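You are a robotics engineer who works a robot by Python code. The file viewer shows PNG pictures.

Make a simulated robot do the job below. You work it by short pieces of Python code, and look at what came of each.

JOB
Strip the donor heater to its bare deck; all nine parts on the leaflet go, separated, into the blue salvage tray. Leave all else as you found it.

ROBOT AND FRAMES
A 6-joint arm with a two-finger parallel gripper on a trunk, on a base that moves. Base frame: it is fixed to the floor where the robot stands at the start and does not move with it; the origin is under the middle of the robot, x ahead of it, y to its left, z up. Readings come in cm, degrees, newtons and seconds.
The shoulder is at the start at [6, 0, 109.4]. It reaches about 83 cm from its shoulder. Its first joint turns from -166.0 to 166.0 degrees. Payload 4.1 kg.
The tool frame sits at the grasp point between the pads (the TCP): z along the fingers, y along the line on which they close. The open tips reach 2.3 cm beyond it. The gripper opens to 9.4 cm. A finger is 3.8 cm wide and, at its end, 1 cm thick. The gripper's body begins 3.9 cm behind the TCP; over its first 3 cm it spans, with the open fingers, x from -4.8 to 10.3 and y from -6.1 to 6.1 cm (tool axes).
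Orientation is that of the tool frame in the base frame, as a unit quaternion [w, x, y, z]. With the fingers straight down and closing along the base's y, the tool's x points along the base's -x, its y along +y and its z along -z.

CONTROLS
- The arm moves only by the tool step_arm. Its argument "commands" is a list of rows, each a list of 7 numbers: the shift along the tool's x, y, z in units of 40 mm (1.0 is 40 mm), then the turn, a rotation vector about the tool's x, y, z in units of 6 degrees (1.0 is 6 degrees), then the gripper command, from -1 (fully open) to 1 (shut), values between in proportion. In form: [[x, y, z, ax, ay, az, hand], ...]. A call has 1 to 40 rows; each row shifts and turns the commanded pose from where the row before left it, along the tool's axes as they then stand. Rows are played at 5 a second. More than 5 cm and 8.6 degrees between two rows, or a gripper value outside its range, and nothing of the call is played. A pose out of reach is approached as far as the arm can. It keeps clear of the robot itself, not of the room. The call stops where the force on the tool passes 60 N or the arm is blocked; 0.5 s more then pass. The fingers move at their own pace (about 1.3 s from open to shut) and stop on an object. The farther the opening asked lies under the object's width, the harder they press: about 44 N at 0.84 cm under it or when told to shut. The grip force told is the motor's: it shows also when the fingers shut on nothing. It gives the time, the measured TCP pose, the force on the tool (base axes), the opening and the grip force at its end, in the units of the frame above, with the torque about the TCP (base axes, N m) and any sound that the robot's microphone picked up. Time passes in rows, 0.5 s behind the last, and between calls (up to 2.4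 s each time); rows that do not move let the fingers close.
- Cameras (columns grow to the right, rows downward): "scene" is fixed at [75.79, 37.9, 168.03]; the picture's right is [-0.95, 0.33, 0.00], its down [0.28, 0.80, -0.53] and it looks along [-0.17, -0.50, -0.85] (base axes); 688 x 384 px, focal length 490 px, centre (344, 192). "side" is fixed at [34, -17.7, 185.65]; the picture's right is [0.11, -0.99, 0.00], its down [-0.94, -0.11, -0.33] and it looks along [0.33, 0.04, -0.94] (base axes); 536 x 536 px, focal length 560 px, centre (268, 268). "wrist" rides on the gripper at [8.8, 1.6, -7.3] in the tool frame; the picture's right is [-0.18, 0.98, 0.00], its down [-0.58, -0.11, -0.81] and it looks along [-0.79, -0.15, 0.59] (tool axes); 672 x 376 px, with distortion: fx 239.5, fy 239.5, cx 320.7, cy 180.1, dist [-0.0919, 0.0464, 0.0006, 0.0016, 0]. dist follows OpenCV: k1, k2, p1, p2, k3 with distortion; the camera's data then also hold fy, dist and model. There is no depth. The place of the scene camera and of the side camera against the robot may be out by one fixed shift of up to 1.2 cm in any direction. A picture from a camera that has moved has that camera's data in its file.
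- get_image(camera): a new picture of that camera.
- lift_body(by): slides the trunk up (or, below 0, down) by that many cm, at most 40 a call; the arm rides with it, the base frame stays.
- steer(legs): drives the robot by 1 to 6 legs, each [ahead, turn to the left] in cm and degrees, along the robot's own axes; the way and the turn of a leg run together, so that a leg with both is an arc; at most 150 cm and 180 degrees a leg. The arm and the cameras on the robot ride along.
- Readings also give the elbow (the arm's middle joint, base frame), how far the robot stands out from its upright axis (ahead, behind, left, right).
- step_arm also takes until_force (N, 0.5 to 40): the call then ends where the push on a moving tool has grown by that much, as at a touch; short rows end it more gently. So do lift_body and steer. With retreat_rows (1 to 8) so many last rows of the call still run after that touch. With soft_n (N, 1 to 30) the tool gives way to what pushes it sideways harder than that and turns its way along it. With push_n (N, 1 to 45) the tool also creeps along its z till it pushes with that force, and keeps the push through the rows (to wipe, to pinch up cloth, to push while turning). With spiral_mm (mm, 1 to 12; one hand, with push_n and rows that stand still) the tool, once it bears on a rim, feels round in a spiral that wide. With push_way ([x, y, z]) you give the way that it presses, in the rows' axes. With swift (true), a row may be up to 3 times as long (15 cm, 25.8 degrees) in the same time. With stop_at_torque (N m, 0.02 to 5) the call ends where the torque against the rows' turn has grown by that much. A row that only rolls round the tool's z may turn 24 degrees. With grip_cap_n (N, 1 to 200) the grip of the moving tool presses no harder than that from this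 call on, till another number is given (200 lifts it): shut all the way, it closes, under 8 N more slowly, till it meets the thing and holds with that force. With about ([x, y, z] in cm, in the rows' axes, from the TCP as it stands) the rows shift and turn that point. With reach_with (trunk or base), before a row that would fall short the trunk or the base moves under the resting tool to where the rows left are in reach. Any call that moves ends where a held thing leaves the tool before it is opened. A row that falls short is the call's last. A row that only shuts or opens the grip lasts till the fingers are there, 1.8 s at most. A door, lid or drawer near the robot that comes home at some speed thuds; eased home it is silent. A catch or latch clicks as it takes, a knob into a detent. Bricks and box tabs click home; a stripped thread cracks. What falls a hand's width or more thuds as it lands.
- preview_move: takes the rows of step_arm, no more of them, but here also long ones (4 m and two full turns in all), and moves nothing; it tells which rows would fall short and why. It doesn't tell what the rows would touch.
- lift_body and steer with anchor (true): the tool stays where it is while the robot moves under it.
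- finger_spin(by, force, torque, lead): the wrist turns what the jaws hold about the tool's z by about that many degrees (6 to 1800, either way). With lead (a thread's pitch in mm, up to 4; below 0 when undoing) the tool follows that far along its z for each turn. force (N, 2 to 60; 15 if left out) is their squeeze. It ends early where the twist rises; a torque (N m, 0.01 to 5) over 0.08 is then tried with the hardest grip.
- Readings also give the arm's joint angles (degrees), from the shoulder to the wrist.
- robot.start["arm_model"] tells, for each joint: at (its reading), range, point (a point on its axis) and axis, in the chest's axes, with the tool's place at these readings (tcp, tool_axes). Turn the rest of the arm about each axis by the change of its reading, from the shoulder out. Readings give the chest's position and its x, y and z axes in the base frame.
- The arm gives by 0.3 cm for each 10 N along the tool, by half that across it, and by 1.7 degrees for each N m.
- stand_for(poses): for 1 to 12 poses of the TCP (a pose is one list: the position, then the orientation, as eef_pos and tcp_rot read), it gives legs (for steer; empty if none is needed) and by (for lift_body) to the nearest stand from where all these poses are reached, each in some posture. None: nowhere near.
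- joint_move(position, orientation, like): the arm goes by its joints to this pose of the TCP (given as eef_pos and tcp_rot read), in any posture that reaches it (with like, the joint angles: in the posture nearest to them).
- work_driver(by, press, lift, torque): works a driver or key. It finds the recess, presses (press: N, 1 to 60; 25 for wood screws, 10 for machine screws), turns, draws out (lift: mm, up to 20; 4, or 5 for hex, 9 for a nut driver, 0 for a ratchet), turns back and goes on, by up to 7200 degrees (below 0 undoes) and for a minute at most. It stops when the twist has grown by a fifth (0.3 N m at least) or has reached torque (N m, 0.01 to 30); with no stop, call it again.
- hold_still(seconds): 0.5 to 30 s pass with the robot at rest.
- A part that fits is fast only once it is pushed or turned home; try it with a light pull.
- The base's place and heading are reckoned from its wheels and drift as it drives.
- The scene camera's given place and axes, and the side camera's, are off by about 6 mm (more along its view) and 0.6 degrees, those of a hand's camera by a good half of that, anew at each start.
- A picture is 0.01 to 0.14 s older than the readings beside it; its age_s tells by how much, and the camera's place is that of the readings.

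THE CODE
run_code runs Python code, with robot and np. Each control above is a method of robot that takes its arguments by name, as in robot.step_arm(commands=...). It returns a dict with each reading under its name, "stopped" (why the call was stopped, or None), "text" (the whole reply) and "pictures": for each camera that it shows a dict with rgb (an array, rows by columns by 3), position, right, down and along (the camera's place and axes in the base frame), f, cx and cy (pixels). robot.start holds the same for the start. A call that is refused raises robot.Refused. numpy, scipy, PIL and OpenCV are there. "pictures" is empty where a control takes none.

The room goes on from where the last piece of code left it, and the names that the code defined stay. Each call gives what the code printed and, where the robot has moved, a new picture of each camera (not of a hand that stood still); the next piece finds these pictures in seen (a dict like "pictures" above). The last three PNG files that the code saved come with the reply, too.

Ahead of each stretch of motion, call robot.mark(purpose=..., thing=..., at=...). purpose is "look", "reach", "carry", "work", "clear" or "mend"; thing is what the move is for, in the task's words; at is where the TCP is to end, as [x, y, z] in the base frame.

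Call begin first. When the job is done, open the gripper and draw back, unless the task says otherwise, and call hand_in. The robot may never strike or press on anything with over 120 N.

Request:
begin()

```text
The code runs in /workdir/runs/start0.
time_s: 0.0
eef_pos: [42.79, -4.49, 113.83]
tcp_rot: [0.0, 0.0, 1.0, 0.0]
force: [0.2, -0.3, 0.5]
wrist_torque: [-0.02, 0.03, 0.0]
gripper_width: 9.4
finger_force: 0.1
joint angles: [7.1, 1.4, 0.0, 110.2, 0.0, 68.4, -7.0]
elbow: [10.37, -0.44, 140.46]
trunk travel left (down, up): [-52.4, 6.6]
robot x, y, heading: [0.26, 0.4, 0.1]
stands out: [47.6, 25.5, 27.5, 26.8]
chest position: [-0.03, -0.04, 109.32]
chest axes: [[1.0, 0.0, 0.0], [0.0, 1.0, 0.0], [0.0, 0.0, 1.0]]
at 0 s; pictures: scene, wrist, side
```

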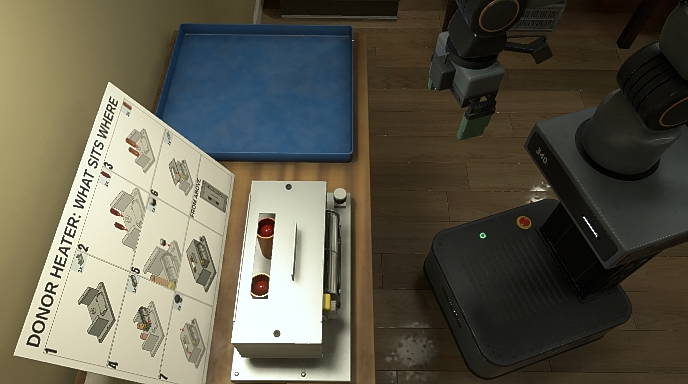

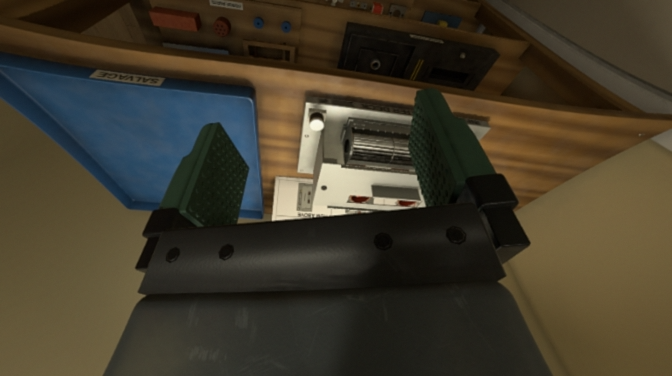

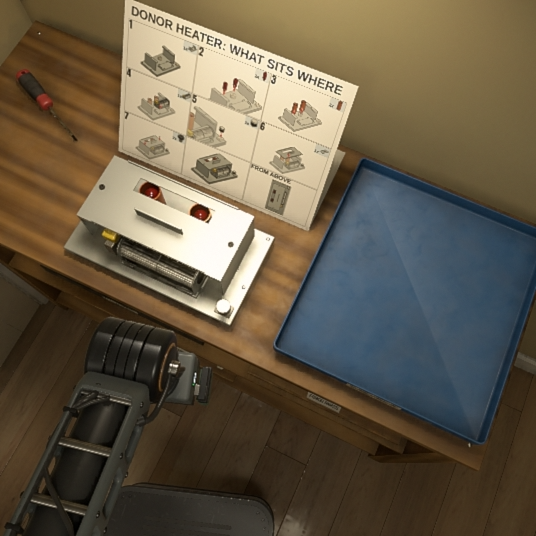

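```python
from PIL import Image
import cv2, json
print(robot.start.keys())
print(robot.start['arm_model'])
for k,p in robot.start['pictures'].items():
    print(k,{a:(b if a!='rgb' else b.shape) for a,b in p.items()})
def crop(p,box,s,name):
    im=Image.fromarray(p['rgb'] if isinstance(p,dict) else p).crop(box)
    im=im.resize((int(im.width*s),int(im.height*s)),Image.BICUBIC); im.save(name)
P0=robot.start['pictures']
crop(P0['side'],(110,0,370,240),5,'a.png')
im=Image.fromarray(P0['scene']['rgb']).crop((0,70,250,384)).rotate(-90,expand=True)
im.resize((im.width*4,im.height*4),Image.BICUBIC).save('b.png')
crop(P0['side'],(50,140,290,340),5,'c.png')
```

```text
dict_keys(['stopped', 'text', 'time_s', 'eef_pos', 'tcp_rot', 'force', 'wrist_torque', 'gripper_width', 'finger_force', 'joint angles', 'elbow', 'trunk travel left (down, up)', 'robot x, y, heading', 'stands out', 'chest position', 'chest axes', 'pictures', 'arm_model'])
{'at': [7.05, 1.38, 0.0, 110.17, -0.01, 68.43, -7.02], 'range': [[-164.0, 164.0], [-84.0, 118.0], [0.0, 0.0], [2.0, 147.0], [-164.0, 164.0], [-115.0, 115.0], [-172.0, 172.0]], 'point': [[6.0, 0.0, -16.08], [6.0, -0.01, 0.01], [6.23, -0.03, 9.37], [10.34, -0.54, 31.13], [21.61, -1.94, 30.54], [42.76, -4.55, 22.12], [42.76, -4.55, 15.12]], 'axis': [[0.0, 0.0, -1.0], [0.1227, 0.9924, 0.0], [0.0, 0.0, 0.0], [0.1227, 0.9924, 0.0], [0.923, -0.1141, -0.3674], [0.1227, 0.9924, -0.0002], [0.0002, -0.0002, -1.0]], 'slides': [False, False, False, False, False, False, False], 'tcp': [42.76, -4.56, 4.42], 'tool_axes': [[-1.0, 0.0005, -0.0002], [0.0005, 1.0, -0.0002], [0.0002, -0.0002, -1.0]]}
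scene {'position': array([ 75.79,  37.9 , 168.03]), 'right': array([-0.9454,  0.326 ,  0.    ]), 'down': array([ 0.2757,  0.7997, -0.5334]), 'along': array([-0.1739, -0.5043, -0.8459]), 'f': 489.5, 'cx': 344.0, 'cy': 192.0, 'age_s': 0.093, 'rgb': (384, 688, 3)}
wrist {'position': array([ 34.12,  -2.83, 120.83]), 'right': array([ 0.184 ,  0.9829, -0.0024]), 'down': array([ 0.5807, -0.1067,  0.807 ]), 'along': array([ 0.7931, -0.1499, -0.5904]), 'f': 239.5, 'cx': 320.7, 'cy': 180.1, 'fy': 239.5, 'dist': array([-0.0919,  0.0464,  0.0006,  0.0016,  0.    ]), 'model': 'radial', 'age_s': 0.04, 'rgb': (376, 672, 3)}
side {'position': array([ 34.  , -17.7 , 185.65]), 'right': array([ 0.112 , -0.9937,  0.    ]), 'down': array([-0.9382, -0.1057, -0.3296]), 'along': array([ 0.3275,  0.0369, -0.9441]), 'f': 560.3, 'cx': 268.0, 'cy': 268.0, 'age_s': 0.054, 'rgb': (536, 536, 3)}
at 0 s; pictures: a.png, b.png, c.png
```

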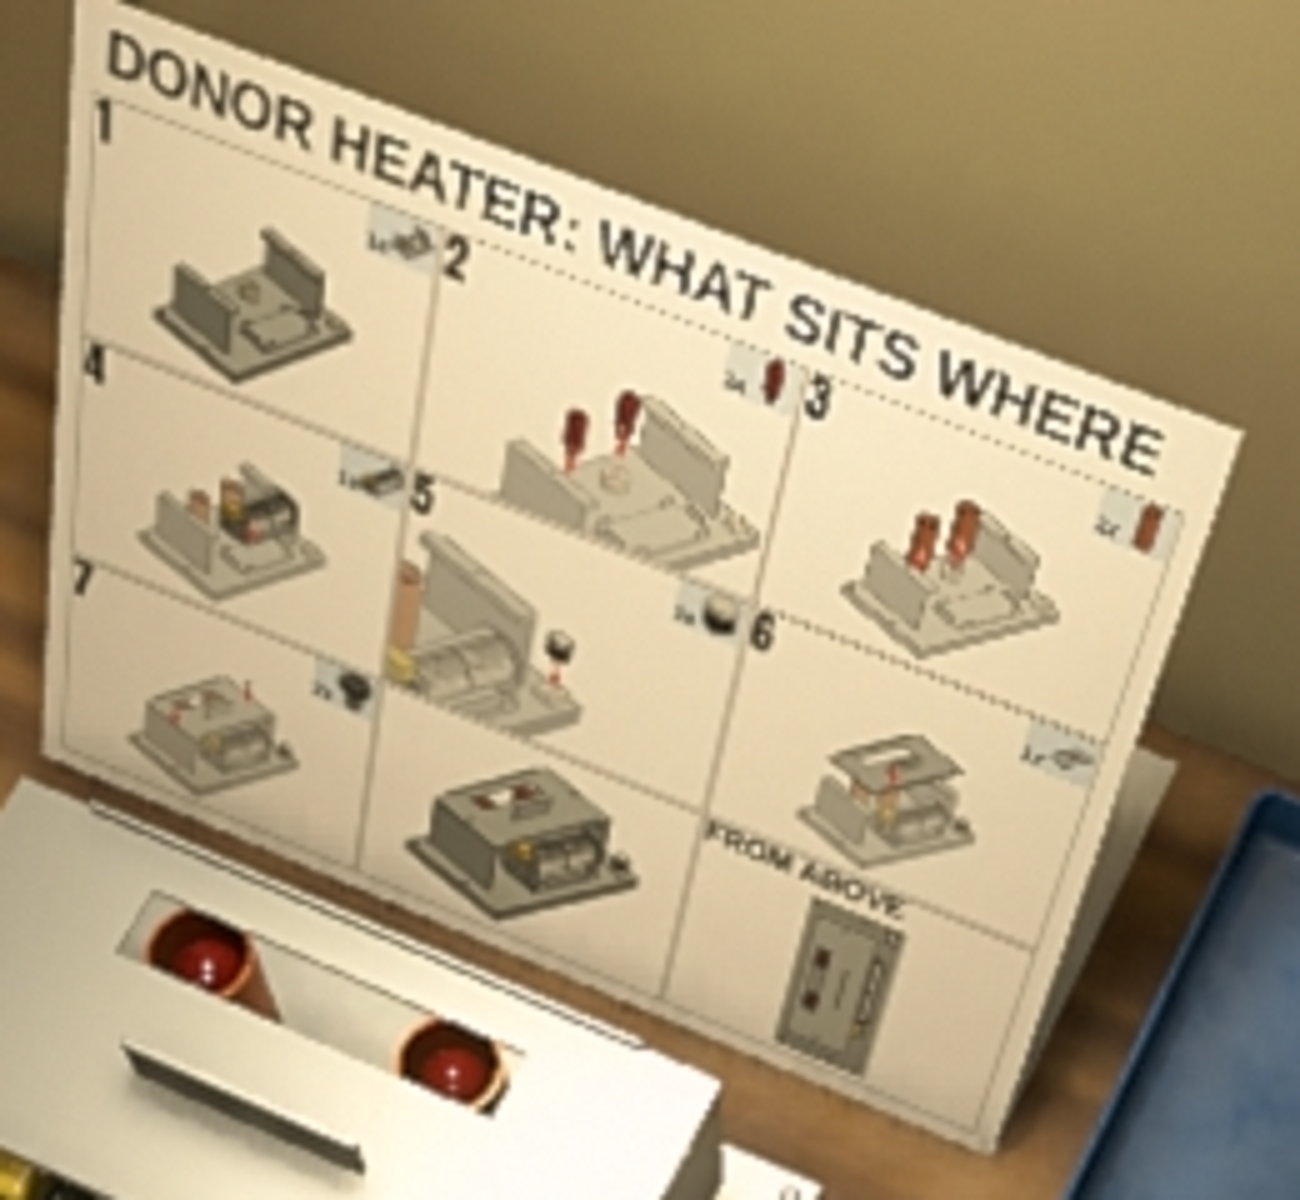

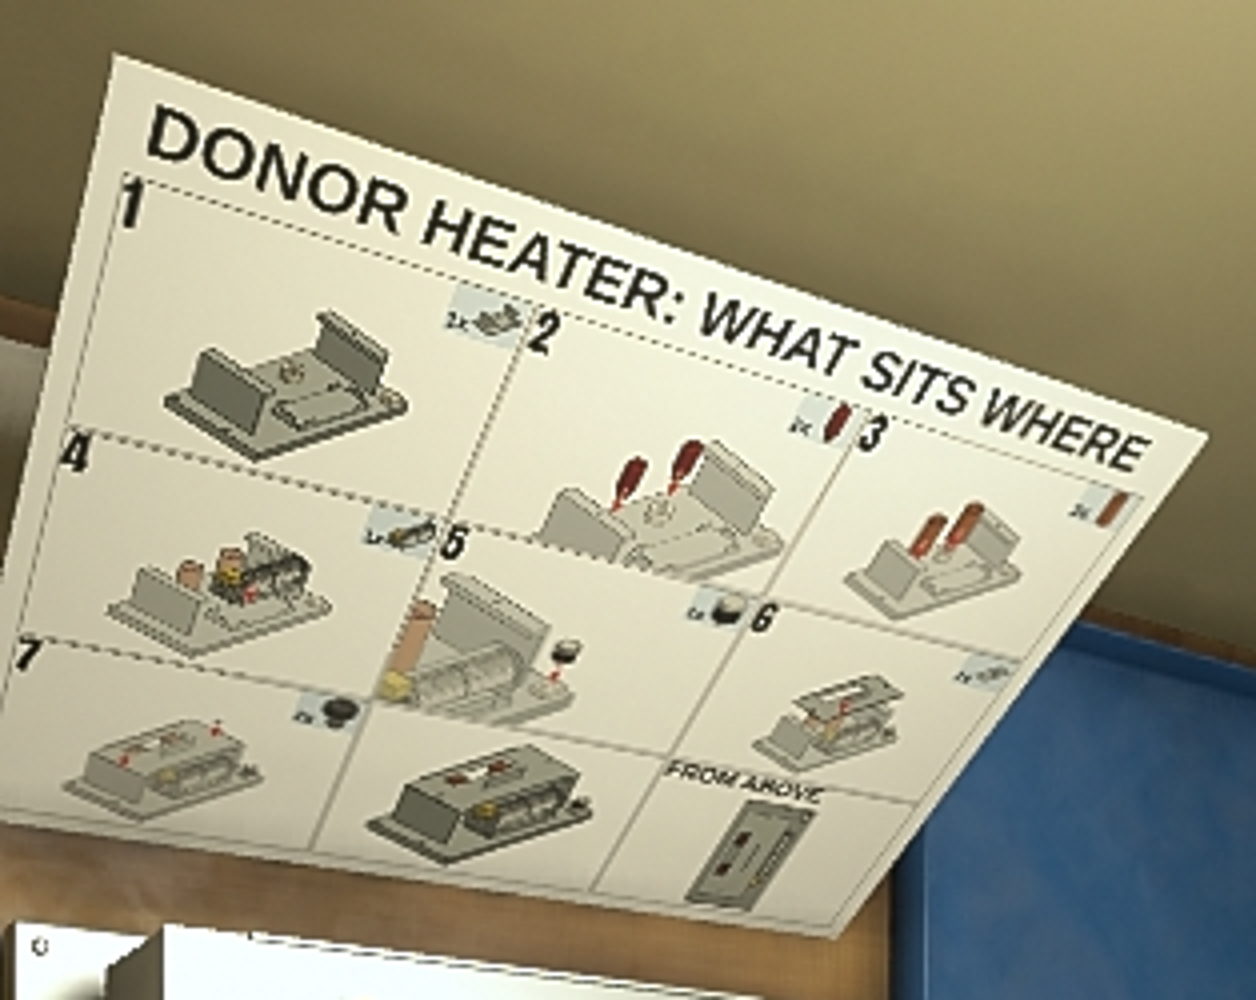

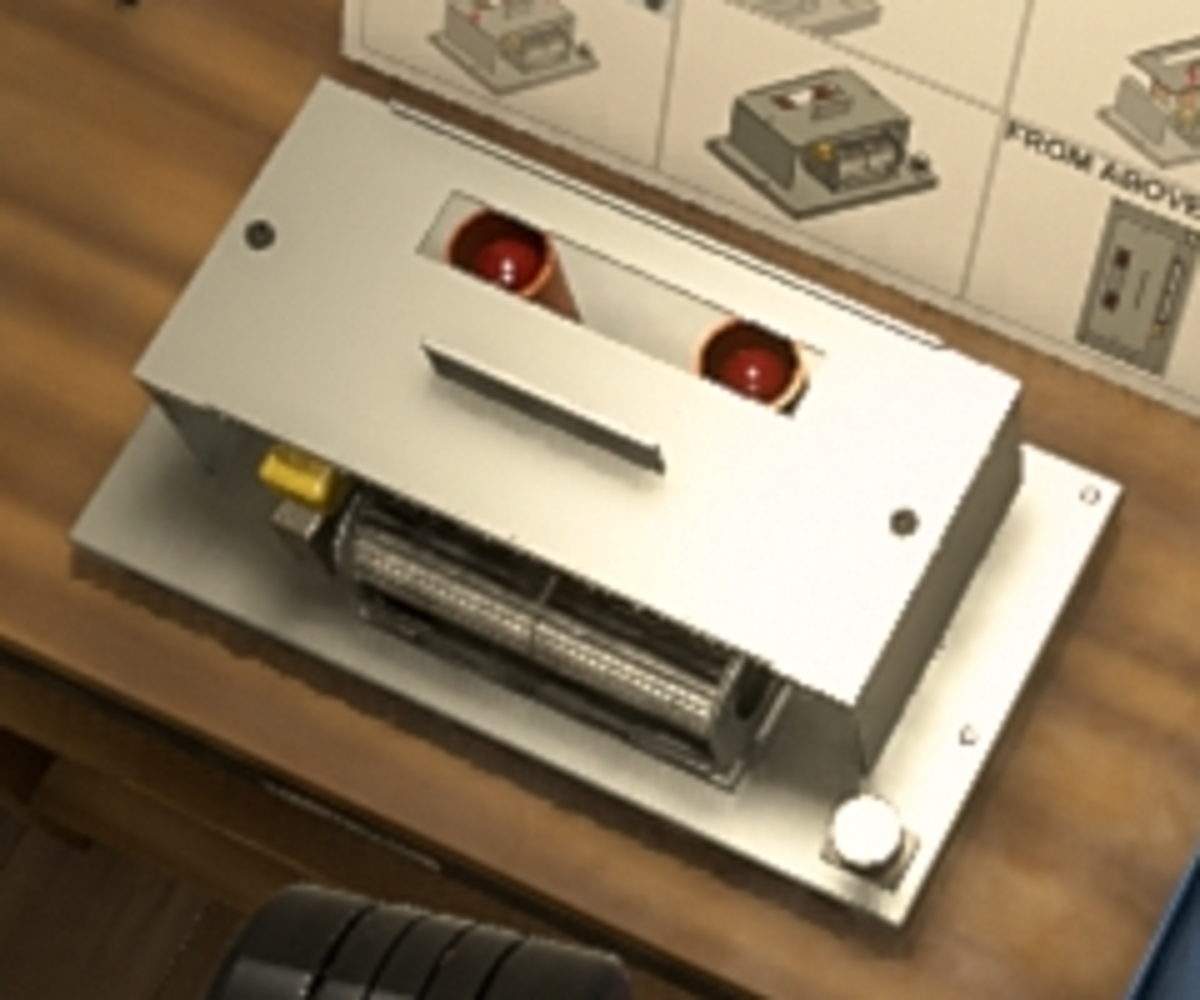

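```python
crop(P0['side'],(0,50,110,160),10,'a.png')
crop(P0['scene'],(215,165,385,384),5,'b.png')
crop(P0['wrist'],(130,0,530,230),3.5,'c.png')
```

```text
at 0 s; pictures: a.png, b.png, c.png
```

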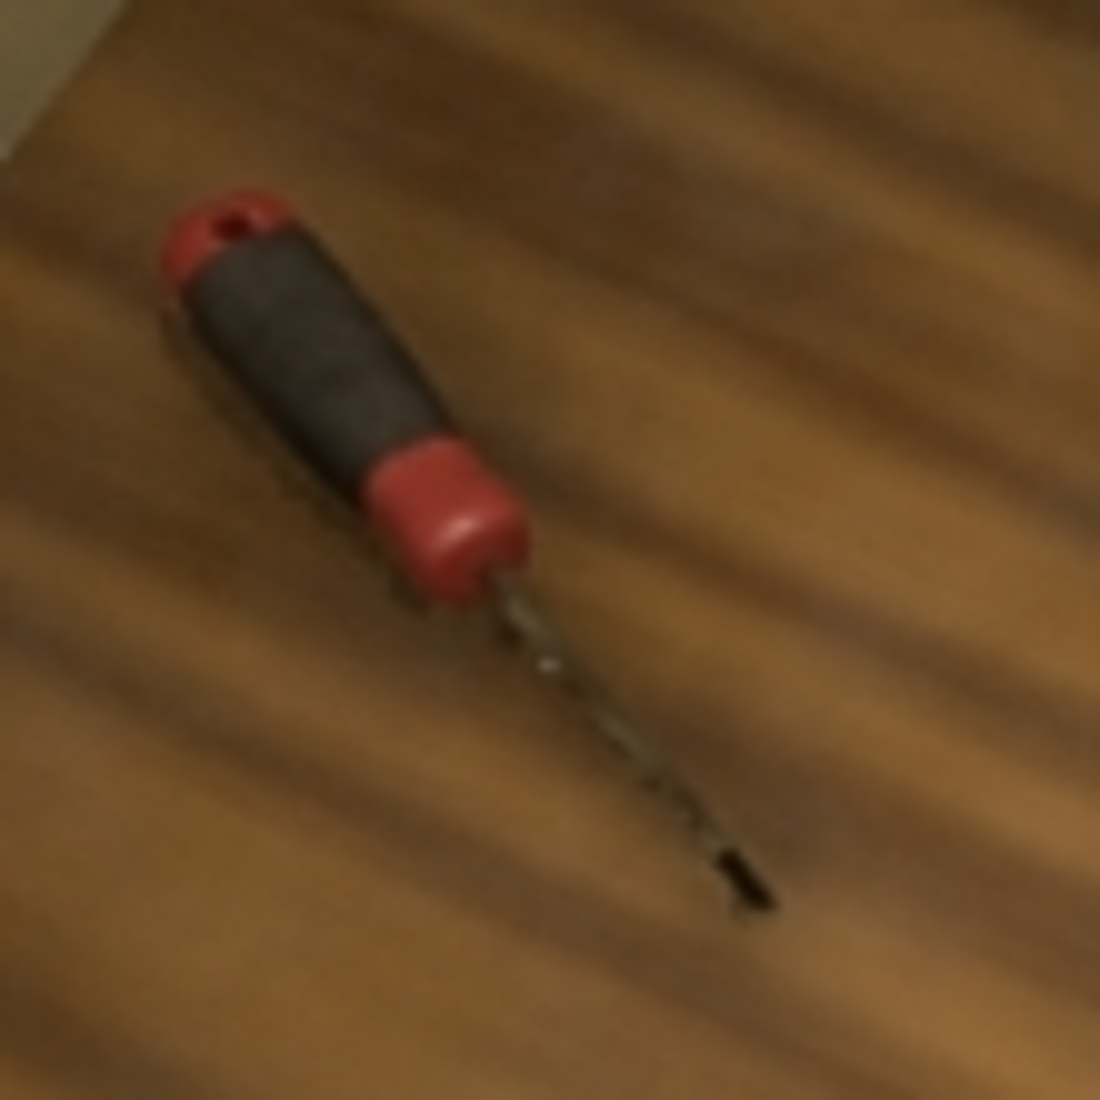

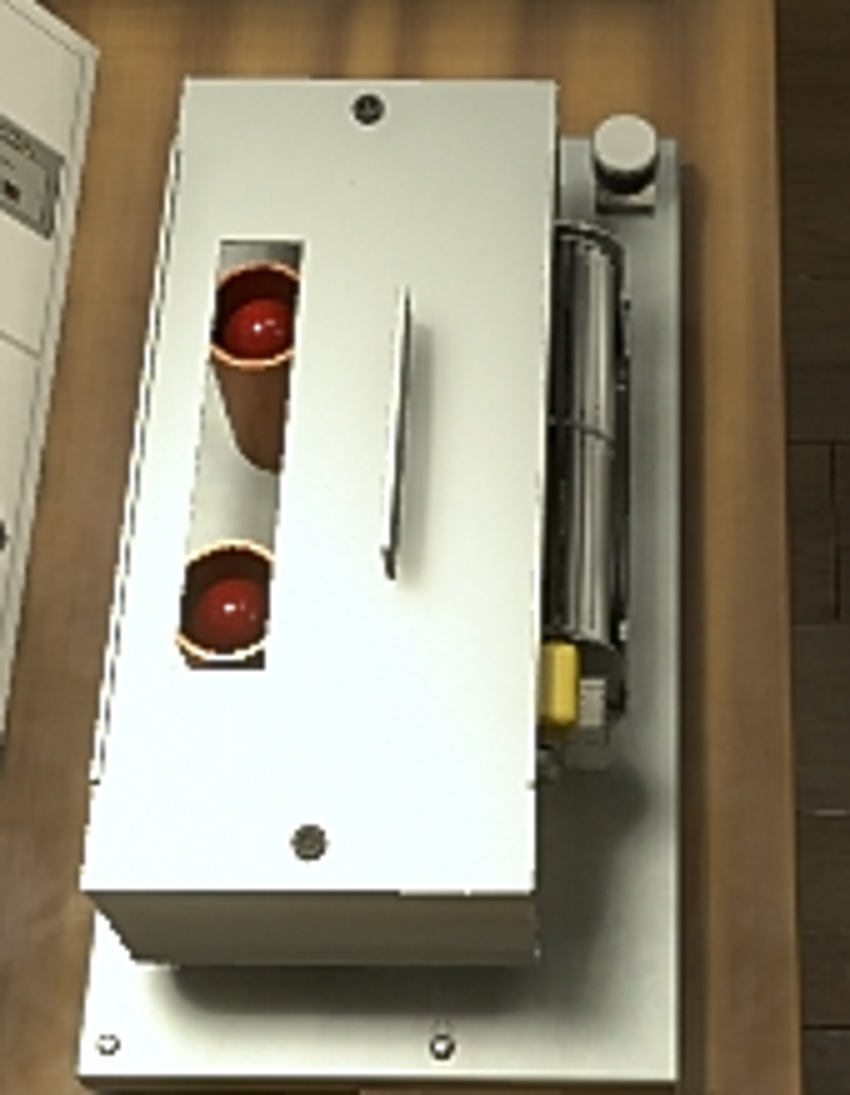

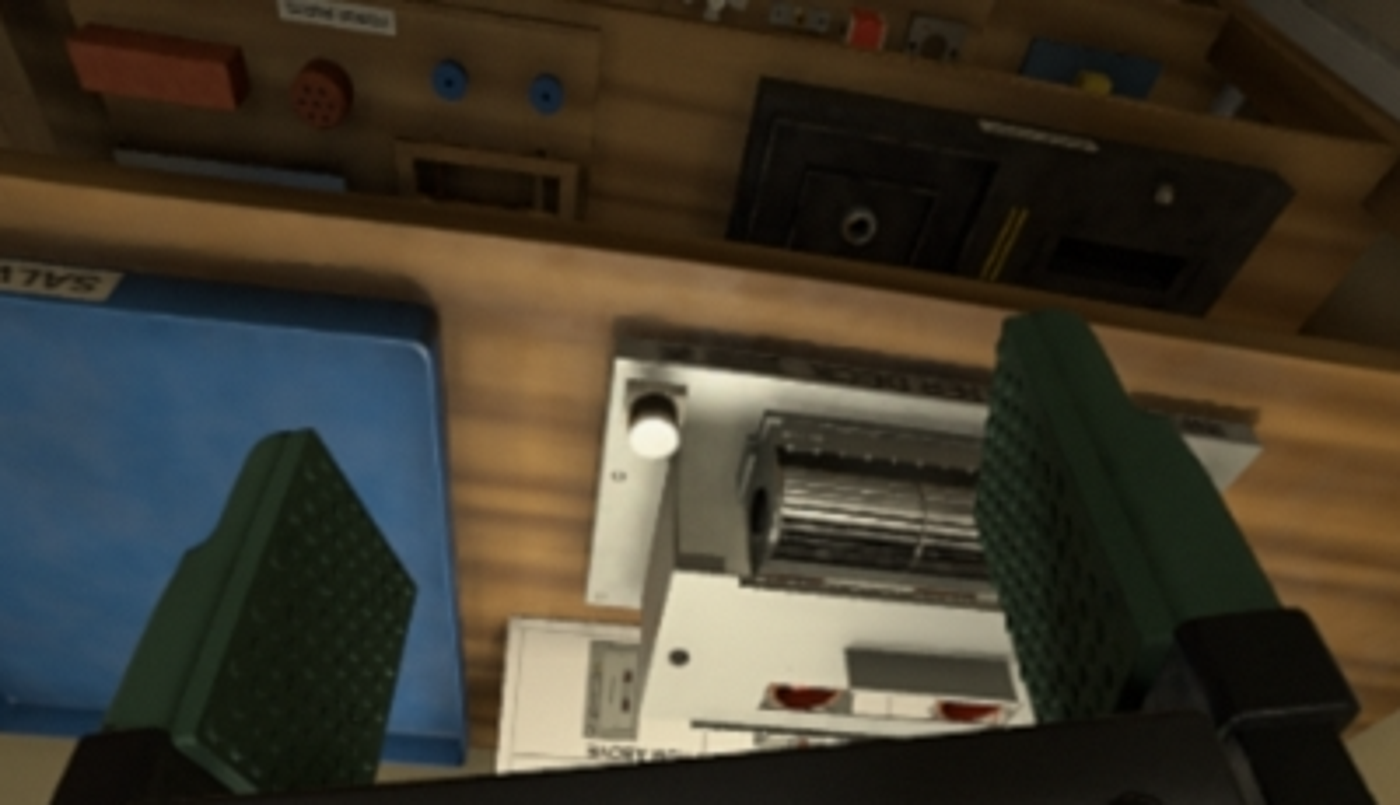

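```python
from scipy.spatial.transform import Rotation as Rot, Slerp
np.set_printoptions(precision=2,suppress=True,linewidth=150)
def camR(p):
    M=np.array([p['right'],p['down'],p['along']],float).T
    u,s,vt=np.linalg.svd(M); return u@vt
def ray(p,uv):
    K=np.array([[p['f'],0,p['cx']],[0,p.get('fy',p['f']),p['cy']],[0,0,1.]])
    if 'dist' in p:
        n=cv2.undistortPointsIter(np.array([[uv]],float),K,np.array(p['dist']),None,None,(3,100,1e-9))[0,0]
    else: n=[(uv[0]-p['cx'])/p['f'],(uv[1]-p['cy'])/p['f']]
    d=camR(p)@np.array([n[0],n[1],1]); return np.array(p['position'],float),d/np.linalg.norm(d)
def proj(p,X):
    X=np.atleast_2d(np.array(X,float)); c=(X-p['position'])@camR(p)
    K=np.array([[p['f'],0,p['cx']],[0,p.get('fy',p['f']),p['cy']],[0,0,1.]])
    uv,_=cv2.projectPoints(c,np.zeros(3),np.zeros(3),K,np.array(p.get('dist',np.zeros(5)),float))
    return uv[:,0].squeeze()
def tri(obs):
    A=np.zeros((3,3));b=np.zeros(3);rs=[ray(p,uv) for p,uv in obs]
    for o,d in rs:
        M=np.eye(3)-np.outer(d,d);A+=M;b+=M@o
    X=np.linalg.solve(A,b)
    return X,np.array([np.linalg.norm(np.cross(X-o,d)) for o,d in rs])
def onz(p,uv,z):
    o,d=ray(p,uv); return o+d*(z-o[2])/d[2]
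sd=lambda x,y:(50+x/5,140+y/5)
sc=lambda x,y:(215+x/5,165+y/5)
wr=lambda x,y:(130+x/3.5,y/3.5)
pts={'screwA':(sd(903,522),sc(368,108),wr(679,657)),
'screwB':(sd(259,234),sc(309,843),None),
'covFR':(sd(855,706),sc(556,81),wr(674,571)),
'covBR':(sd(1021,381),sc(187,77),None),
'covFL':(sd(135,375),sc(534,891),None),
'covBL':(sd(325,76),sc(82,889),None),
'knob':(sd(866,829),sc(625,143),wr(653,436)),
'deckFR':(sd(902,922),sc(677,140),wr(615,358)),
'deckFL':(sd(72,537),sc(677,1080),wr(1262,446)),
'finR':(sd(658,447),sc(405,287),wr(846,690)),
'finL':(sd(423,343),sc(385,548),None),
'trayFL':((275,347),(353,160),wr(430,345)),
}
for k,(a,b,c) in pts.items():
    print(k,*tri([(P0['side'],a),(P0['scene'],b)]), *(tri([(P0['side'],a),(P0['scene'],b),(P0['wrist'],c)]) if c else ''))
```

```text
screwA [69.12 -7.9  97.09] [0.96 0.96] [69.09 -8.29 96.69] [1.13 0.89 0.53]
screwB [77.42 16.04 97.25] [1.07 1.07]
covFR [62.55 -7.17 96.61] [0.97 0.97] [62.52 -7.46 96.44] [1.11 0.89 0.44]
covBR [ 74.76 -11.21  97.08] [0.9 0.9]
covFL [71.71 19.32 96.78] [1.03 1.03]
covBL [83.95 15.13 97.15] [1. 1.]
knob [59.93 -7.48 90.72] [0.98 0.98] [59.86 -7.86 90.37] [1.16 0.9  0.55]
deckFR [57.42 -8.86 87.58] [0.92 0.92] [57.35 -9.22 87.34] [1.09 0.83 0.55]
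deckFL [68.75 23.94 87.63] [1.14 1.14] [68.88 23.77 86.95] [1.37 0.97 0.48]
finR [70.02  0.39 99.2 ] [0.93 0.93] [70.06 -0.02 98.89] [1.19 0.76 0.64]
finL [72.96  8.86 99.31] [1.03 1.03]
trayFL [ 54.24 -17.08  86.43] [0.63 0.63] [ 54.33 -17.22  87.41] [0.94 0.68 0.82]
at 0 s; pictures: none, as the robot has not moved
```

```python
from scipy.optimize import least_squares
def adj(p,dx):
    q=dict(p); R=camR(p)@Rot.from_rotvec(np.radians(dx[3:6])).as_matrix()
    q['position']=np.array(p['position'])+camR(p)@dx[:3]
    q['right'],q['down'],q['along']=R.T; return q
names=[k for k in pts if k!='trayFL']
def res(x):
    cs=[adj(P0[c],x[6*i:6*i+6]) for i,c in enumerate(['side','scene','wrist'])]
    r=list(x[0:3]/0.8)+list(x[3:6]/0.45)+list(x[6:9]/0.8)+list(x[9:12]/0.45)+list(x[12:15]/0.25)+list(x[15:18]/0.25)
    for j,k in enumerate(names):
        X=x[18+3*j:21+3*j]
        for c,uv in zip(cs,pts[k]):
            if uv: r+=list((proj(c,X)-uv)/0.5)
    Z=lambda k:x[20+3*names.index(k)]
    r+=[(Z('covFR')-Z(k))/0.05 for k in ['covBR','covFL','covBL']]+[(Z('deckFR')-Z('deckFL'))/.05]
    return np.array(r)
x0=np.r_[np.zeros(18),np.concatenate([tri([(P0['side'],pts[k][0]),(P0['scene'],pts[k][1])])[0] for k in names])]
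s=least_squares(res,x0,loss='soft_l1');print(s.cost,s.x[:18].reshape(3,6))
C0={c:adj(P0[c],s.x[6*i:6*i+6]) for i,c in enumerate(['side','scene','wrist'])}
X0={k:s.x[18+3*j:21+3*j] for j,k in enumerate(names)}
d=X0['deckFL']-X0['deckFR']; th=np.arctan2(d[1],d[0])-np.pi/2; print(np.degrees(th))
U=np.array([np.cos(th),np.sin(th),0]);V=np.array([-np.sin(th),np.cos(th),0]);B=np.array([U,V,[0,0,1]])
for k in names: print(k,X0[k],B@X0[k])
zt=85.3
for k,uv,z in [('butt',(22,70.5),zt+1.5),('neck',(49,107),zt+1.5),('tip',(77,141),zt+1),('edge1',(0,245),zt),('edge2',(478,470),zt),('backL',(35,22),zt),('left',(0,66),zt),('trayFL',(275,347),zt+3),('trayFR',(486,443),zt+3),('trayBL',(361,158),zt+3),('leafBL',(119,151),zt),('leafBR',(309,230),zt),('floorwall',(0,345),0),('floorwall2',(50,303),0),('base',(265,510),30)]:
    X=onz(C0['side'],uv,z);print(k,X,B@X)
print('leafTR',B@tri([(C0['side'],(358.5,86)),(C0['scene'],(109,82))])[0])
print('leafBR',B@tri([(C0['side'],(309,230)),(C0['scene'],(235,175.5))])[0])
print('label',B@tri([(C0['side'],(323,402)),(C0['wrist'],(226,4))])[0])
def gam(p,g=0.55): return (255*(p['rgb']/255.)**g).astype(np.uint8)
crop(gam(P0['side']),(0,200,536,536),2.6,'a.png')
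crop(gam(P0['scene']),(340,0,688,384),3,'b.png')
crop(gam(P0['wrist']),(0,0,672,376),2,'c.png')
```

```text
6.580722726747069 [[ 0.63 -0.58 -0.05 -0.02  0.51  0.17]
 [ 0.46 -0.41  0.05 -0.21  0.08 -0.32]
 [ 0.06 -0.03  0.01 -0.01  0.04  0.06]]
-19.04914826802504
screwA [69.26 -8.79 96.46] [68.34 14.3  96.46]
screwB [77.67 15.32 96.52] [68.41 39.83 96.52]
covFR [62.66 -7.93 96.25] [61.82 12.95 96.25]
covBR [ 74.98 -12.2   96.26] [74.86 12.94 96.26]
covFL [71.87 18.65 96.25] [61.85 41.09 96.25]
covBL [84.3  14.39 96.25] [74.98 41.11 96.25]
knob [60.   -8.33 90.08] [59.43 11.7  90.08]
deckFR [57.49 -9.72 86.97] [57.51  9.58 86.97]
deckFL [68.9  23.32 86.97] [57.51 44.53 86.97]
finR [70.17 -0.47 98.75] [66.48 22.46 98.75]
finL [73.15  8.1  98.71] [66.5  31.53 98.71]
butt [107.59  41.43  86.8 ] [88.18 74.28 86.8 ]
neck [99.28 33.6  86.8 ] [82.87 64.17 86.8 ]
tip [92.24 26.31 86.3 ] [78.61 54.97 86.3 ]
edge1 [68.62 36.42 85.3 ] [52.97 56.82 85.3 ]
edge2 [ 37.42 -54.48  85.3 ] [ 53.15 -39.28  85.3 ]
backL [121.84  42.72  85.3 ] [101.22  80.15  85.3 ]
left [109.32  47.34  85.3 ] [87.88 80.43 85.3 ]
trayFL [ 54.03 -18.15  88.3 ] [57.    0.48 88.3 ]
trayFR [ 41.74 -54.8   88.3 ] [ 57.34 -38.18  88.3 ]
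trayBL [ 93.5  -31.24  88.3 ] [98.58  0.98 88.3 ]
leafBL [91.46 17.73 85.3 ] [80.67 46.61 85.3 ]
leafBR [ 78.24 -22.38  85.3 ] [81.26  4.38 85.3 ]
floorwall [62.38 73.38  0.  ] [35.02 89.72  0.  ]
floorwall2 [78.45 60.21  0.  ] [54.5  82.52  0.  ]
base [ 23.44 -19.84  30.  ] [ 28.64 -11.11  30.  ]
leafTR [ 96.03   4.55 111.68]
leafBR [81.12  4.4  85.24]
label [ 57.27 -12.83  49.24]
at 0 s; pictures: a.png, b.png, c.png
```

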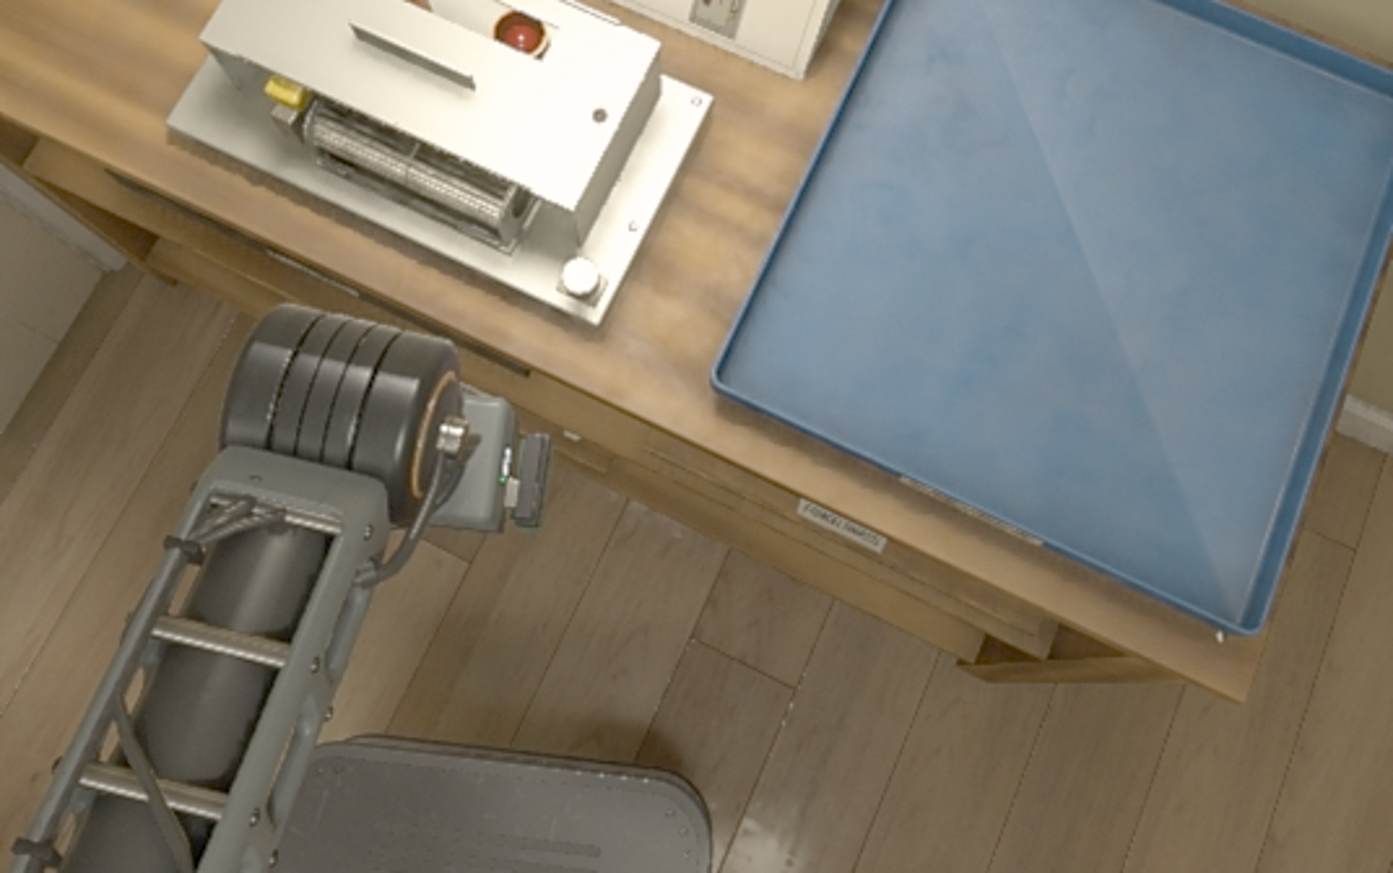

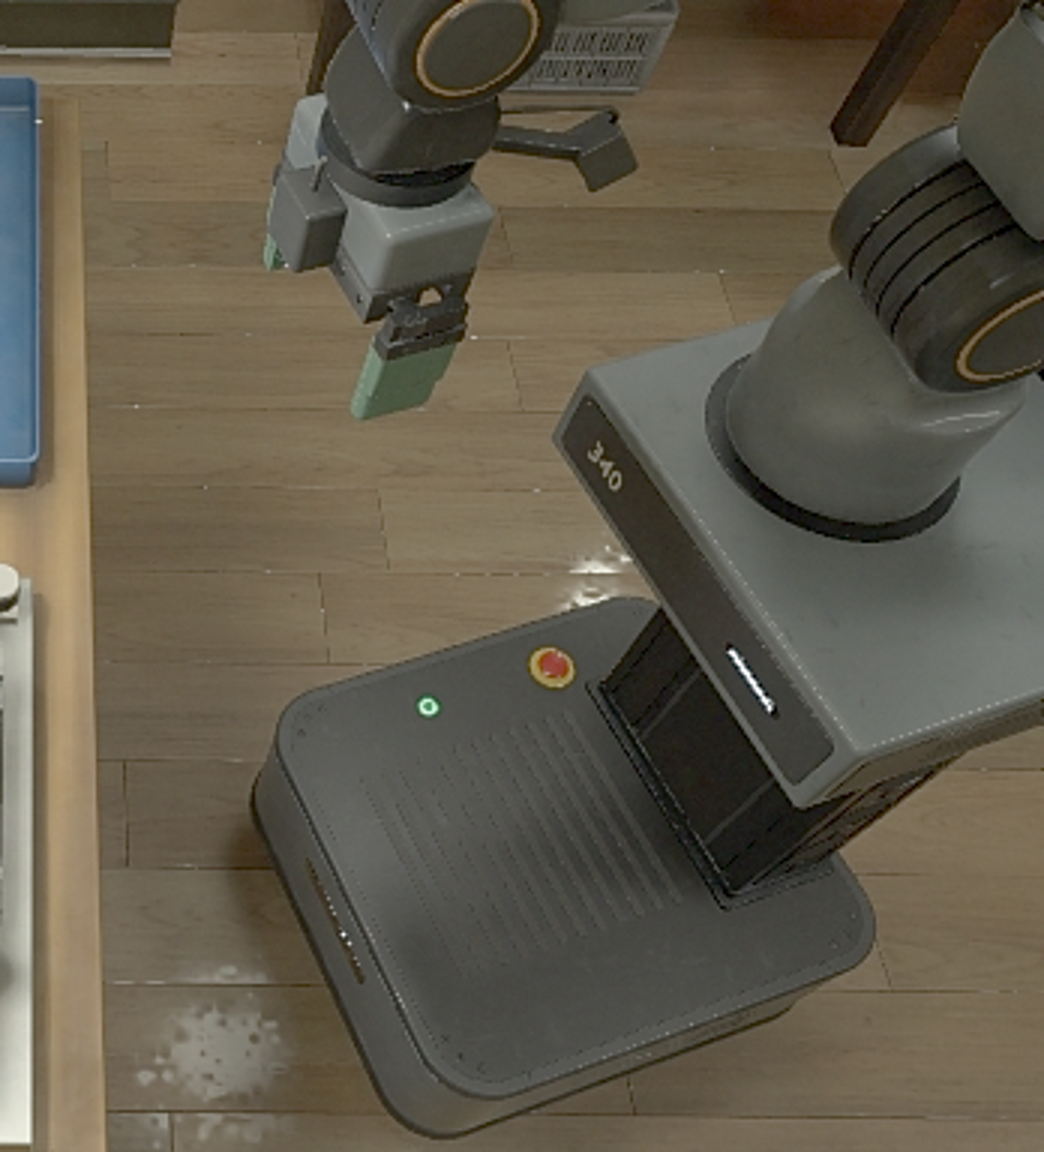

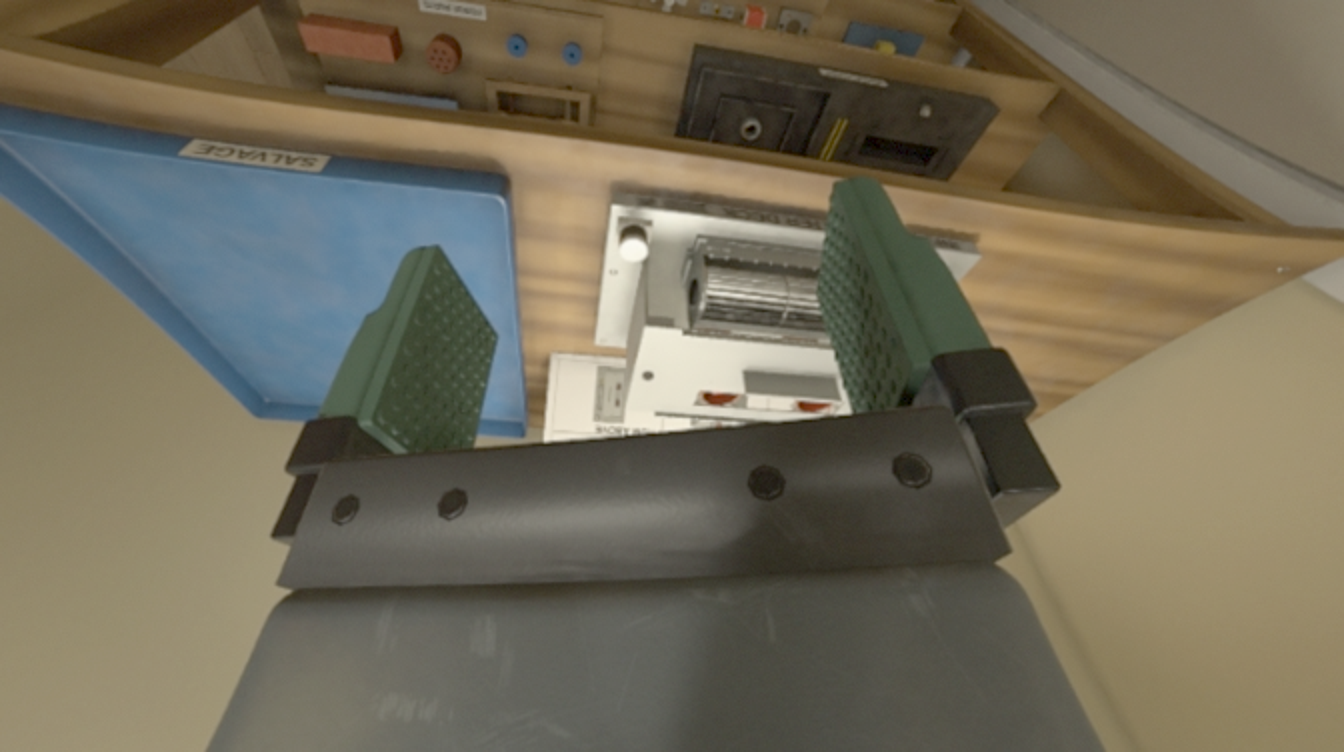

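```python
# top-down mosaic of the floor (bench axes), to see what floor is known to be free
def ortho(p,z,ur,vr,s,Bm=None):
    Bm=B if Bm is None else Bm
    us=np.arange(ur[1],ur[0],-1/s);vs=np.arange(vr[1],vr[0],-1/s)
    G=np.stack(list(np.meshgrid(us,vs,indexing='ij'))+[np.full((len(us),len(vs)),z)],-1).reshape(-1,3)@Bm
    uv=proj(p,G).reshape(len(us),len(vs),2).astype(np.float32)-0.5
    uv[(((G-p['position'])@p['along'])<1).reshape(len(us),len(vs))]=-10
    return cv2.remap(p['rgb'],uv[...,0],uv[...,1],cv2.INTER_CUBIC)
ims=[ortho(C0[c],0,(-50,70),(-60,100),4) for c in ['side','scene']]
Image.fromarray((255*(np.vstack(ims)/255.)**0.55).astype(np.uint8)).save('a.png')
s2=lambda x,y:(x/2.6,200+y/2.6); c2=lambda x,y:(340+x/3,y/3)
print('base FR bolts',tri([(C0['side'],s2(675,813)),(C0['scene'],c2(307,722))]))
print('base FL bolts',tri([(C0['side'],s2(335,773)),(C0['scene'],c2(458,1055))]))
for uv in [(250,800),(385,1105),(440,1137),(875,930)]: print(uv,onz(C0['scene'],c2(*uv),8),onz(C0['scene'],c2(*uv),25))
for n,uv in [('legR',(975,680)),('legR2',(958,662)),('legL',(172,283)),('panel',(700,540)),('skirt',(120,270)),('wall',(0,460))]: print(n,B@onz(C0['side'],s2(*uv),0))
print('chest',[onz(C0['scene'],c2(*uv),93.3) for uv in [(588,372),(860,752)]])
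AM=robot.start['arm_model']
def fk(q):
    R=np.eye(3);t=np.zeros(3);P=[]
    for i in range(7):
        a=np.array(AM['axis'][i]);p=np.array(AM['point'][i]);P.append(R@p+t)
        if np.linalg.norm(a)==0: continue
        Ri=Rot.from_rotvec(a/np.linalg.norm(a)*np.radians(q[i]-AM['at'][i])).as_matrix()
        t=t+R@(p-Ri@p);R=R@Ri
    return R@np.array(AM['tcp'])+t,R@np.array(AM['tool_axes']).T,P
lo=np.array([r[0] for r in AM['range']])-1e-3;hi=np.array([r[1] for r in AM['range']])+1e-3
def ik(p,R,q0):
    f=lambda q:np.r_[fk(q)[0]-p,20*Rot.from_matrix(fk(q)[1].T@R).as_rotvec(),1e-4*(q-q0)]
    s=least_squares(f,np.clip(q0,lo+1e-4,hi-1e-4),bounds=(lo,hi));return s.x,np.linalg.norm(s.fun[:6])
def RZX(z,x):
    z=np.array(z,float);z/=np.linalg.norm(z);x=np.array(x,float);x=x-z*(x@z);x/=np.linalg.norm(x);return np.array([x,np.cross(z,x),z]).T
rz=lambda a:Rot.from_euler('z',a,degrees=True).as_matrix()
dn=[0,0,-1]
for st,hd in [((23,49,109.3),90)]:
    q=np.array([70,1,0,110,0,68,0.])
    for n,p,R in [('hover',(84.5,66.5,100),RZX(dn,(-.444,-.896,0))),('grasp',(84.8,67.5,88),RZX(dn,(-.444,-.896,0))),('cov',(65,39,99),RZX(dn,(0,-1,0))),('45',(65,43,99),RZX((0,-1,-1),(0,-1,1))),('beh',(65,43.5,97.8),RZX((0,-1,0),(0,0,1))),('45',(66,43,112),RZX((0,-1,-1),(0,-1,1))),('B',(68.4,39.8,116),RZX(dn,(0,-1,0))),('A',(68.4,14.3,116),RZX(dn,(0,-1,0)))]:
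        q,e=ik(rz(-hd)@(np.array(p)-st),rz(-hd)@R,q);print(n,q,round(e,2))
```

```text
base FR bolts (array([ 22.29, -18.46,  26.66]), array([0.16, 0.16]))
base FL bolts (array([21.89, 17.28, 21.84]), array([0.28, 0.28]))
(250, 800) [ 25.82 -18.61   8.  ] [ 31.07 -12.64  25.  ]
(385, 1105) [26.31 17.67  8.  ] [31.5 19.8 25. ]
(440, 1137) [22.33 22.4   8.  ] [27.94 24.03 25.  ]
(875, 930) [-34.26  18.28   8.  ] [-22.64  20.34  25.  ]
legR [ 54.04 -37.39   0.  ]
legR2 [ 55.08 -34.77   0.  ]
legL [55.09 76.42  0.  ]
panel [54.82 -0.35  0.  ]
skirt [53.68 83.54  0.  ]
wall [26.15 83.72  0.  ]
chest [array([18.69, -9.44, 93.3 ]), array([18.51, 19.68, 93.3 ])]
hover [ 79.4   60.28  -0.    42.54   0.    77.18 -53.04] 0.0
grasp [ 78.56  71.29   0.    42.34   0.    66.36 -52.2 ] 0.0
cov [ 110.85   25.99    0.    104.42    0.     49.59 -110.86] 0.0
45 [ 89.28  27.84   0.   112.67 -57.16  57.3  -49.06] 0.0
beh [ 81.59  48.47  -0.   108.17 -82.27  93.32 -23.13] 0.0
45 [ 89.3   15.94  -0.   104.25 -48.96  69.62 -67.22] 0.0
B [ 108.51   20.2    -0.     82.12    0.     77.67 -108.51] 0.0
A [ 131.88   61.53   -0.     12.75   -0.    105.22 -131.88] 0.27
at 0 s; pictures: a.png
```

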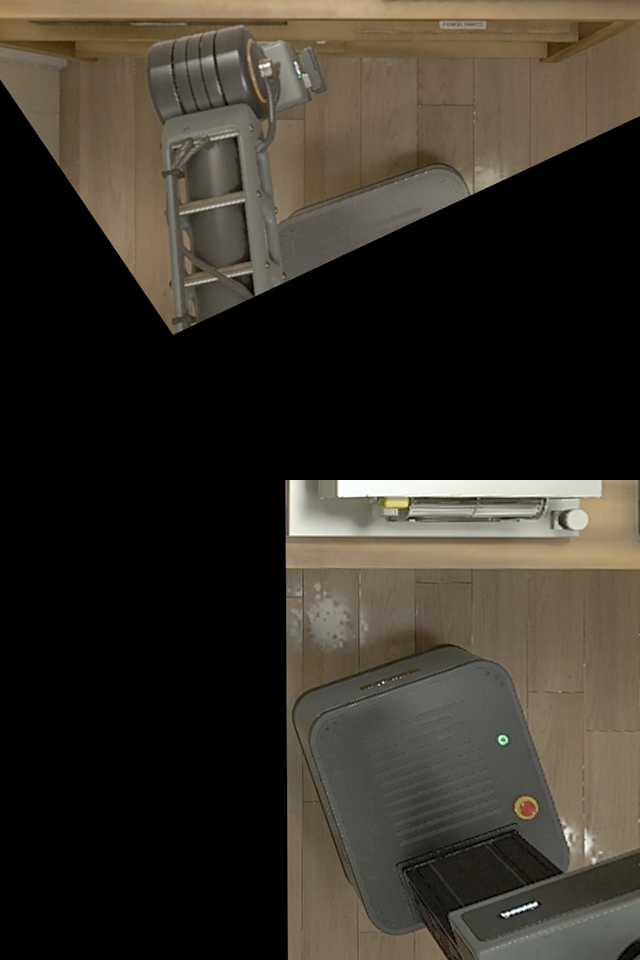

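```python
S={'r':robot.start,'g':-1.0}
def q2R(q): return Rot.from_quat([q[1],q[2],q[3],q[0]]).as_matrix()
def R2q(R):
    q=Rot.from_matrix(R).as_quat();return [q[3],q[0],q[1],q[2]]
# bench frame <-> reading frame:  Xb = FB@X + Ft
F={'B':B.copy(),'t':np.zeros(3)}
tob=lambda X:F['B']@np.array(X,float)+F['t']
tow=lambda X:F['B'].T@(np.array(X,float)-F['t'])
def pose(): return tob(S['r']['eef_pos']),F['B']@q2R(S['r']['tcp_rot'])
def rep(r,full=False):
    S['r']=r;p,R=pose()
    if full: print(r['text'])
    print('t',r['time_s'],'tcp(b)',p,'z',np.round(R[:,2],3).tolist(),'yaw',round(np.degrees(np.arctan2(R[1,0],R[0,0]))%360,1),'F',F['B']@np.array(r['force']),'T',F['B']@np.array(r['wrist_torque']),'w',r['gripper_width'],'gf',r['finger_force'],'stop',r['stopped'],'q',r['joint angles'],[ (k,r[k]) for k in r if 'sound' in k or 'heard' in k])
    return r
gw=lambda w:1-2*w/9.4
def down(yaw): return RZX(dn,(np.cos(np.radians(yaw)),np.sin(np.radians(yaw)),0))
def mark(purpose,thing,at): robot.mark(purpose=purpose,thing=thing,at=[float(a) for a in tow(at)])
def plan(wps,v=4.0,w=7.5,blend=4.0,ease=True):
    """wps: (pos, R or None, width or None) in bench frame -> list of poses"""
    p,R=pose();K=[(p,R,S['g'])]
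    for wp in wps:
        wp=list(wp)+[None]*(3-len(wp))
        K.append((np.array(wp[0],float),K[-1][1] if wp[1] is None else wp[1],K[-1][2] if wp[2] is None else gw(wp[2])))
    n=len(K)-1
    L=[max(np.linalg.norm(K[i+1][0]-K[i][0])/v,np.degrees(Rot.from_matrix(K[i][1].T@K[i+1][1]).magnitude())/w,1e-3) for i in range(n)]
    T=np.r_[0,np.cumsum(L)]
    sl=Slerp(T,Rot.from_matrix([k[1] for k in K]));Pp=np.array([k[0] for k in K])
    lin=lambda t:np.array([np.interp(t,T,Pp[:,j]) for j in range(3)])
    def pos(t):
        for i in range(1,n):
            h=min(blend/v,L[i-1]/2,L[i]/2)
            if abs(t-T[i])<h:
                a=(t-T[i]+h)/(2*h);return (1-a)**2*lin(T[i]-h)+2*a*(1-a)*Pp[i]+a*a*lin(T[i]+h)
        return lin(t)
    N=max(1,int(np.ceil(T[-1])))
    while True:
        sp=np.array([min(1,(i+1)/2.5,(N-i)/3.0) if ease else 1 for i in range(N)])
        if sp.sum()>=T[-1]-1e-9: break
        N+=1
    ts=np.minimum(np.cumsum(sp)/sp.sum()*T[-1],T[-1])
    return [(pos(t),sl(t).as_matrix(),float(np.interp(t,T,[k[2] for k in K]))) for t in ts]
def rows_of(ps):
    p,R=pose();rows=[]
    for p2,R2,g in ps:
        rows.append([float(a) for a in np.r_[R.T@(p2-p)/4,np.degrees(Rot.from_matrix(R.T@R2).as_rotvec())/6,np.clip(g,-1,1)]]);p,R=p2,R2
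    return rows
def play(rows,**kw):
    r=robot.step_arm(commands=rows,**kw);S['g']=rows[-1][6];rep(r)
    ex=[l for l in r['text'].splitlines() if l.split(':')[0] not in robot.start]
    if ex: print('  >>',ex)
    return r
def go(wps,v=4.0,w=7.5,blend=4.0,ease=True,hold=0,**kw):
    rows=rows_of(plan(wps,v,w,blend,ease));rows+=[[0,0,0,0,0,0,rows[-1][6]]]*hold
    assert len(rows)<=40,len(rows)
    return play(rows,**kw)
def prev(wps,**kw): print(robot.preview_move(commands=rows_of(plan(wps,**kw)))['text'])
PIC={}
def snap(name):
    PIC[name]={c:robot.get_image(camera=c)['pictures'][c] for c in ['wrist','scene','side']};PIC[name]['r']=S['r'];return PIC[name]
mark('reach','screwdriver',(58,25,112))
go([((58,25,112),down(212))])
snap('a1');
```

```text
t 2.1 tcp(b) [ 57.96  25.03 112.04] z [0.001, -0.002, -1.0] yaw 212.0 F [ 0.48 -0.15  0.3 ] T [-0.01 -0.    0.03] w 9.4 gf 0.0 stop None q [-4.7, 41.3, 0.0, 56.2, -0.1, 82.5, -8.2] []
  >> ["joints allow a turn about the tool's z of: [180.0, -160.0]"]
at 2 s; pictures: scene, wrist, side
```

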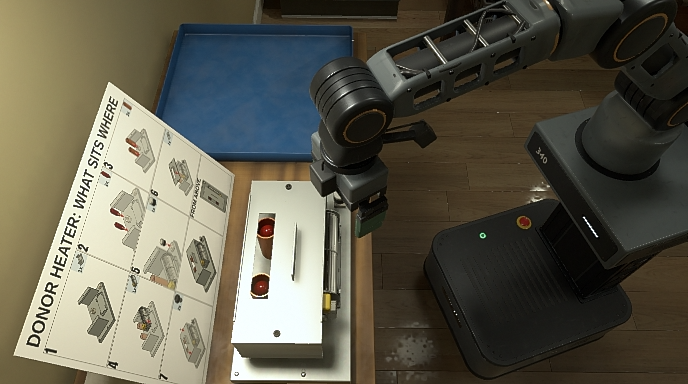

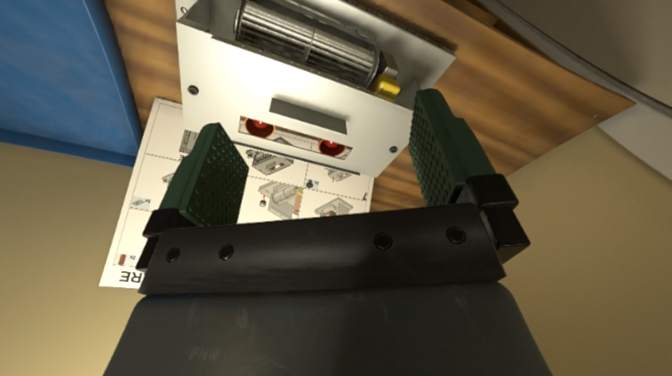

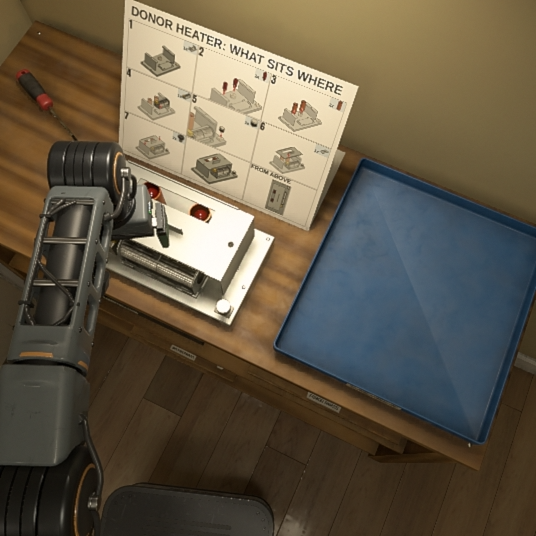

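```python
from PIL import ImageDraw
def view(p,box,s,name,marks=(),g=1.0,grid=10):
    a=(255*(p['rgb']/255.)**g).astype(np.uint8)
    box=[int(round(b)) for b in box]
    im=Image.fromarray(a).crop(box);im=im.resize((int(im.width*s),int(im.height*s)),Image.BICUBIC);d=ImageDraw.Draw(im)
    for uv in marks:
        x,y=(uv[0]-box[0])*s,(uv[1]-box[1])*s
        d.line([x-6,y,x+6,y],fill=(0,255,255));d.line([x,y-6,x,y+6],fill=(0,255,255))
    if name: im.save(name)
    return im
w=PIC['a1']['wrist']
view(w,(160,0,480,230),4.5,'a.png',[proj(w,X0[k]) for k in X0])
view(PIC['a1']['scene'],(290,100,450,260),6,'b.png',g=0.6)
print(S['r']['text'])
```

```text
time_s: 2.1
eef_pos: [62.95, 4.74, 112.04]
tcp_rot: [0.0, -0.113, 0.994, -0.001]
force: [0.4, -0.3, 0.3]
wrist_torque: [-0.01, 0.0, 0.03]
gripper_width: 9.4
finger_force: 0.0
joint angles: [-4.7, 41.3, 0.0, 56.2, -0.1, 82.5, -8.2]
elbow: [29.15, 2.0, 130.33]
joints allow a turn about the tool's z of: [180.0, -160.0]
trunk travel left (down, up): [-52.4, 6.6]
robot x, y, heading: [0.26, 0.4, 0.1]
stands out: [68.0, 25.5, 27.5, 26.8]
chest position: [-0.03, -0.03, 109.32]
chest axes: [[1.0, 0.0, 0.0], [0.0, 1.0, -0.0001], [0.0, 0.0001, 1.0]]
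at 2 s; pictures: a.png, b.png
```

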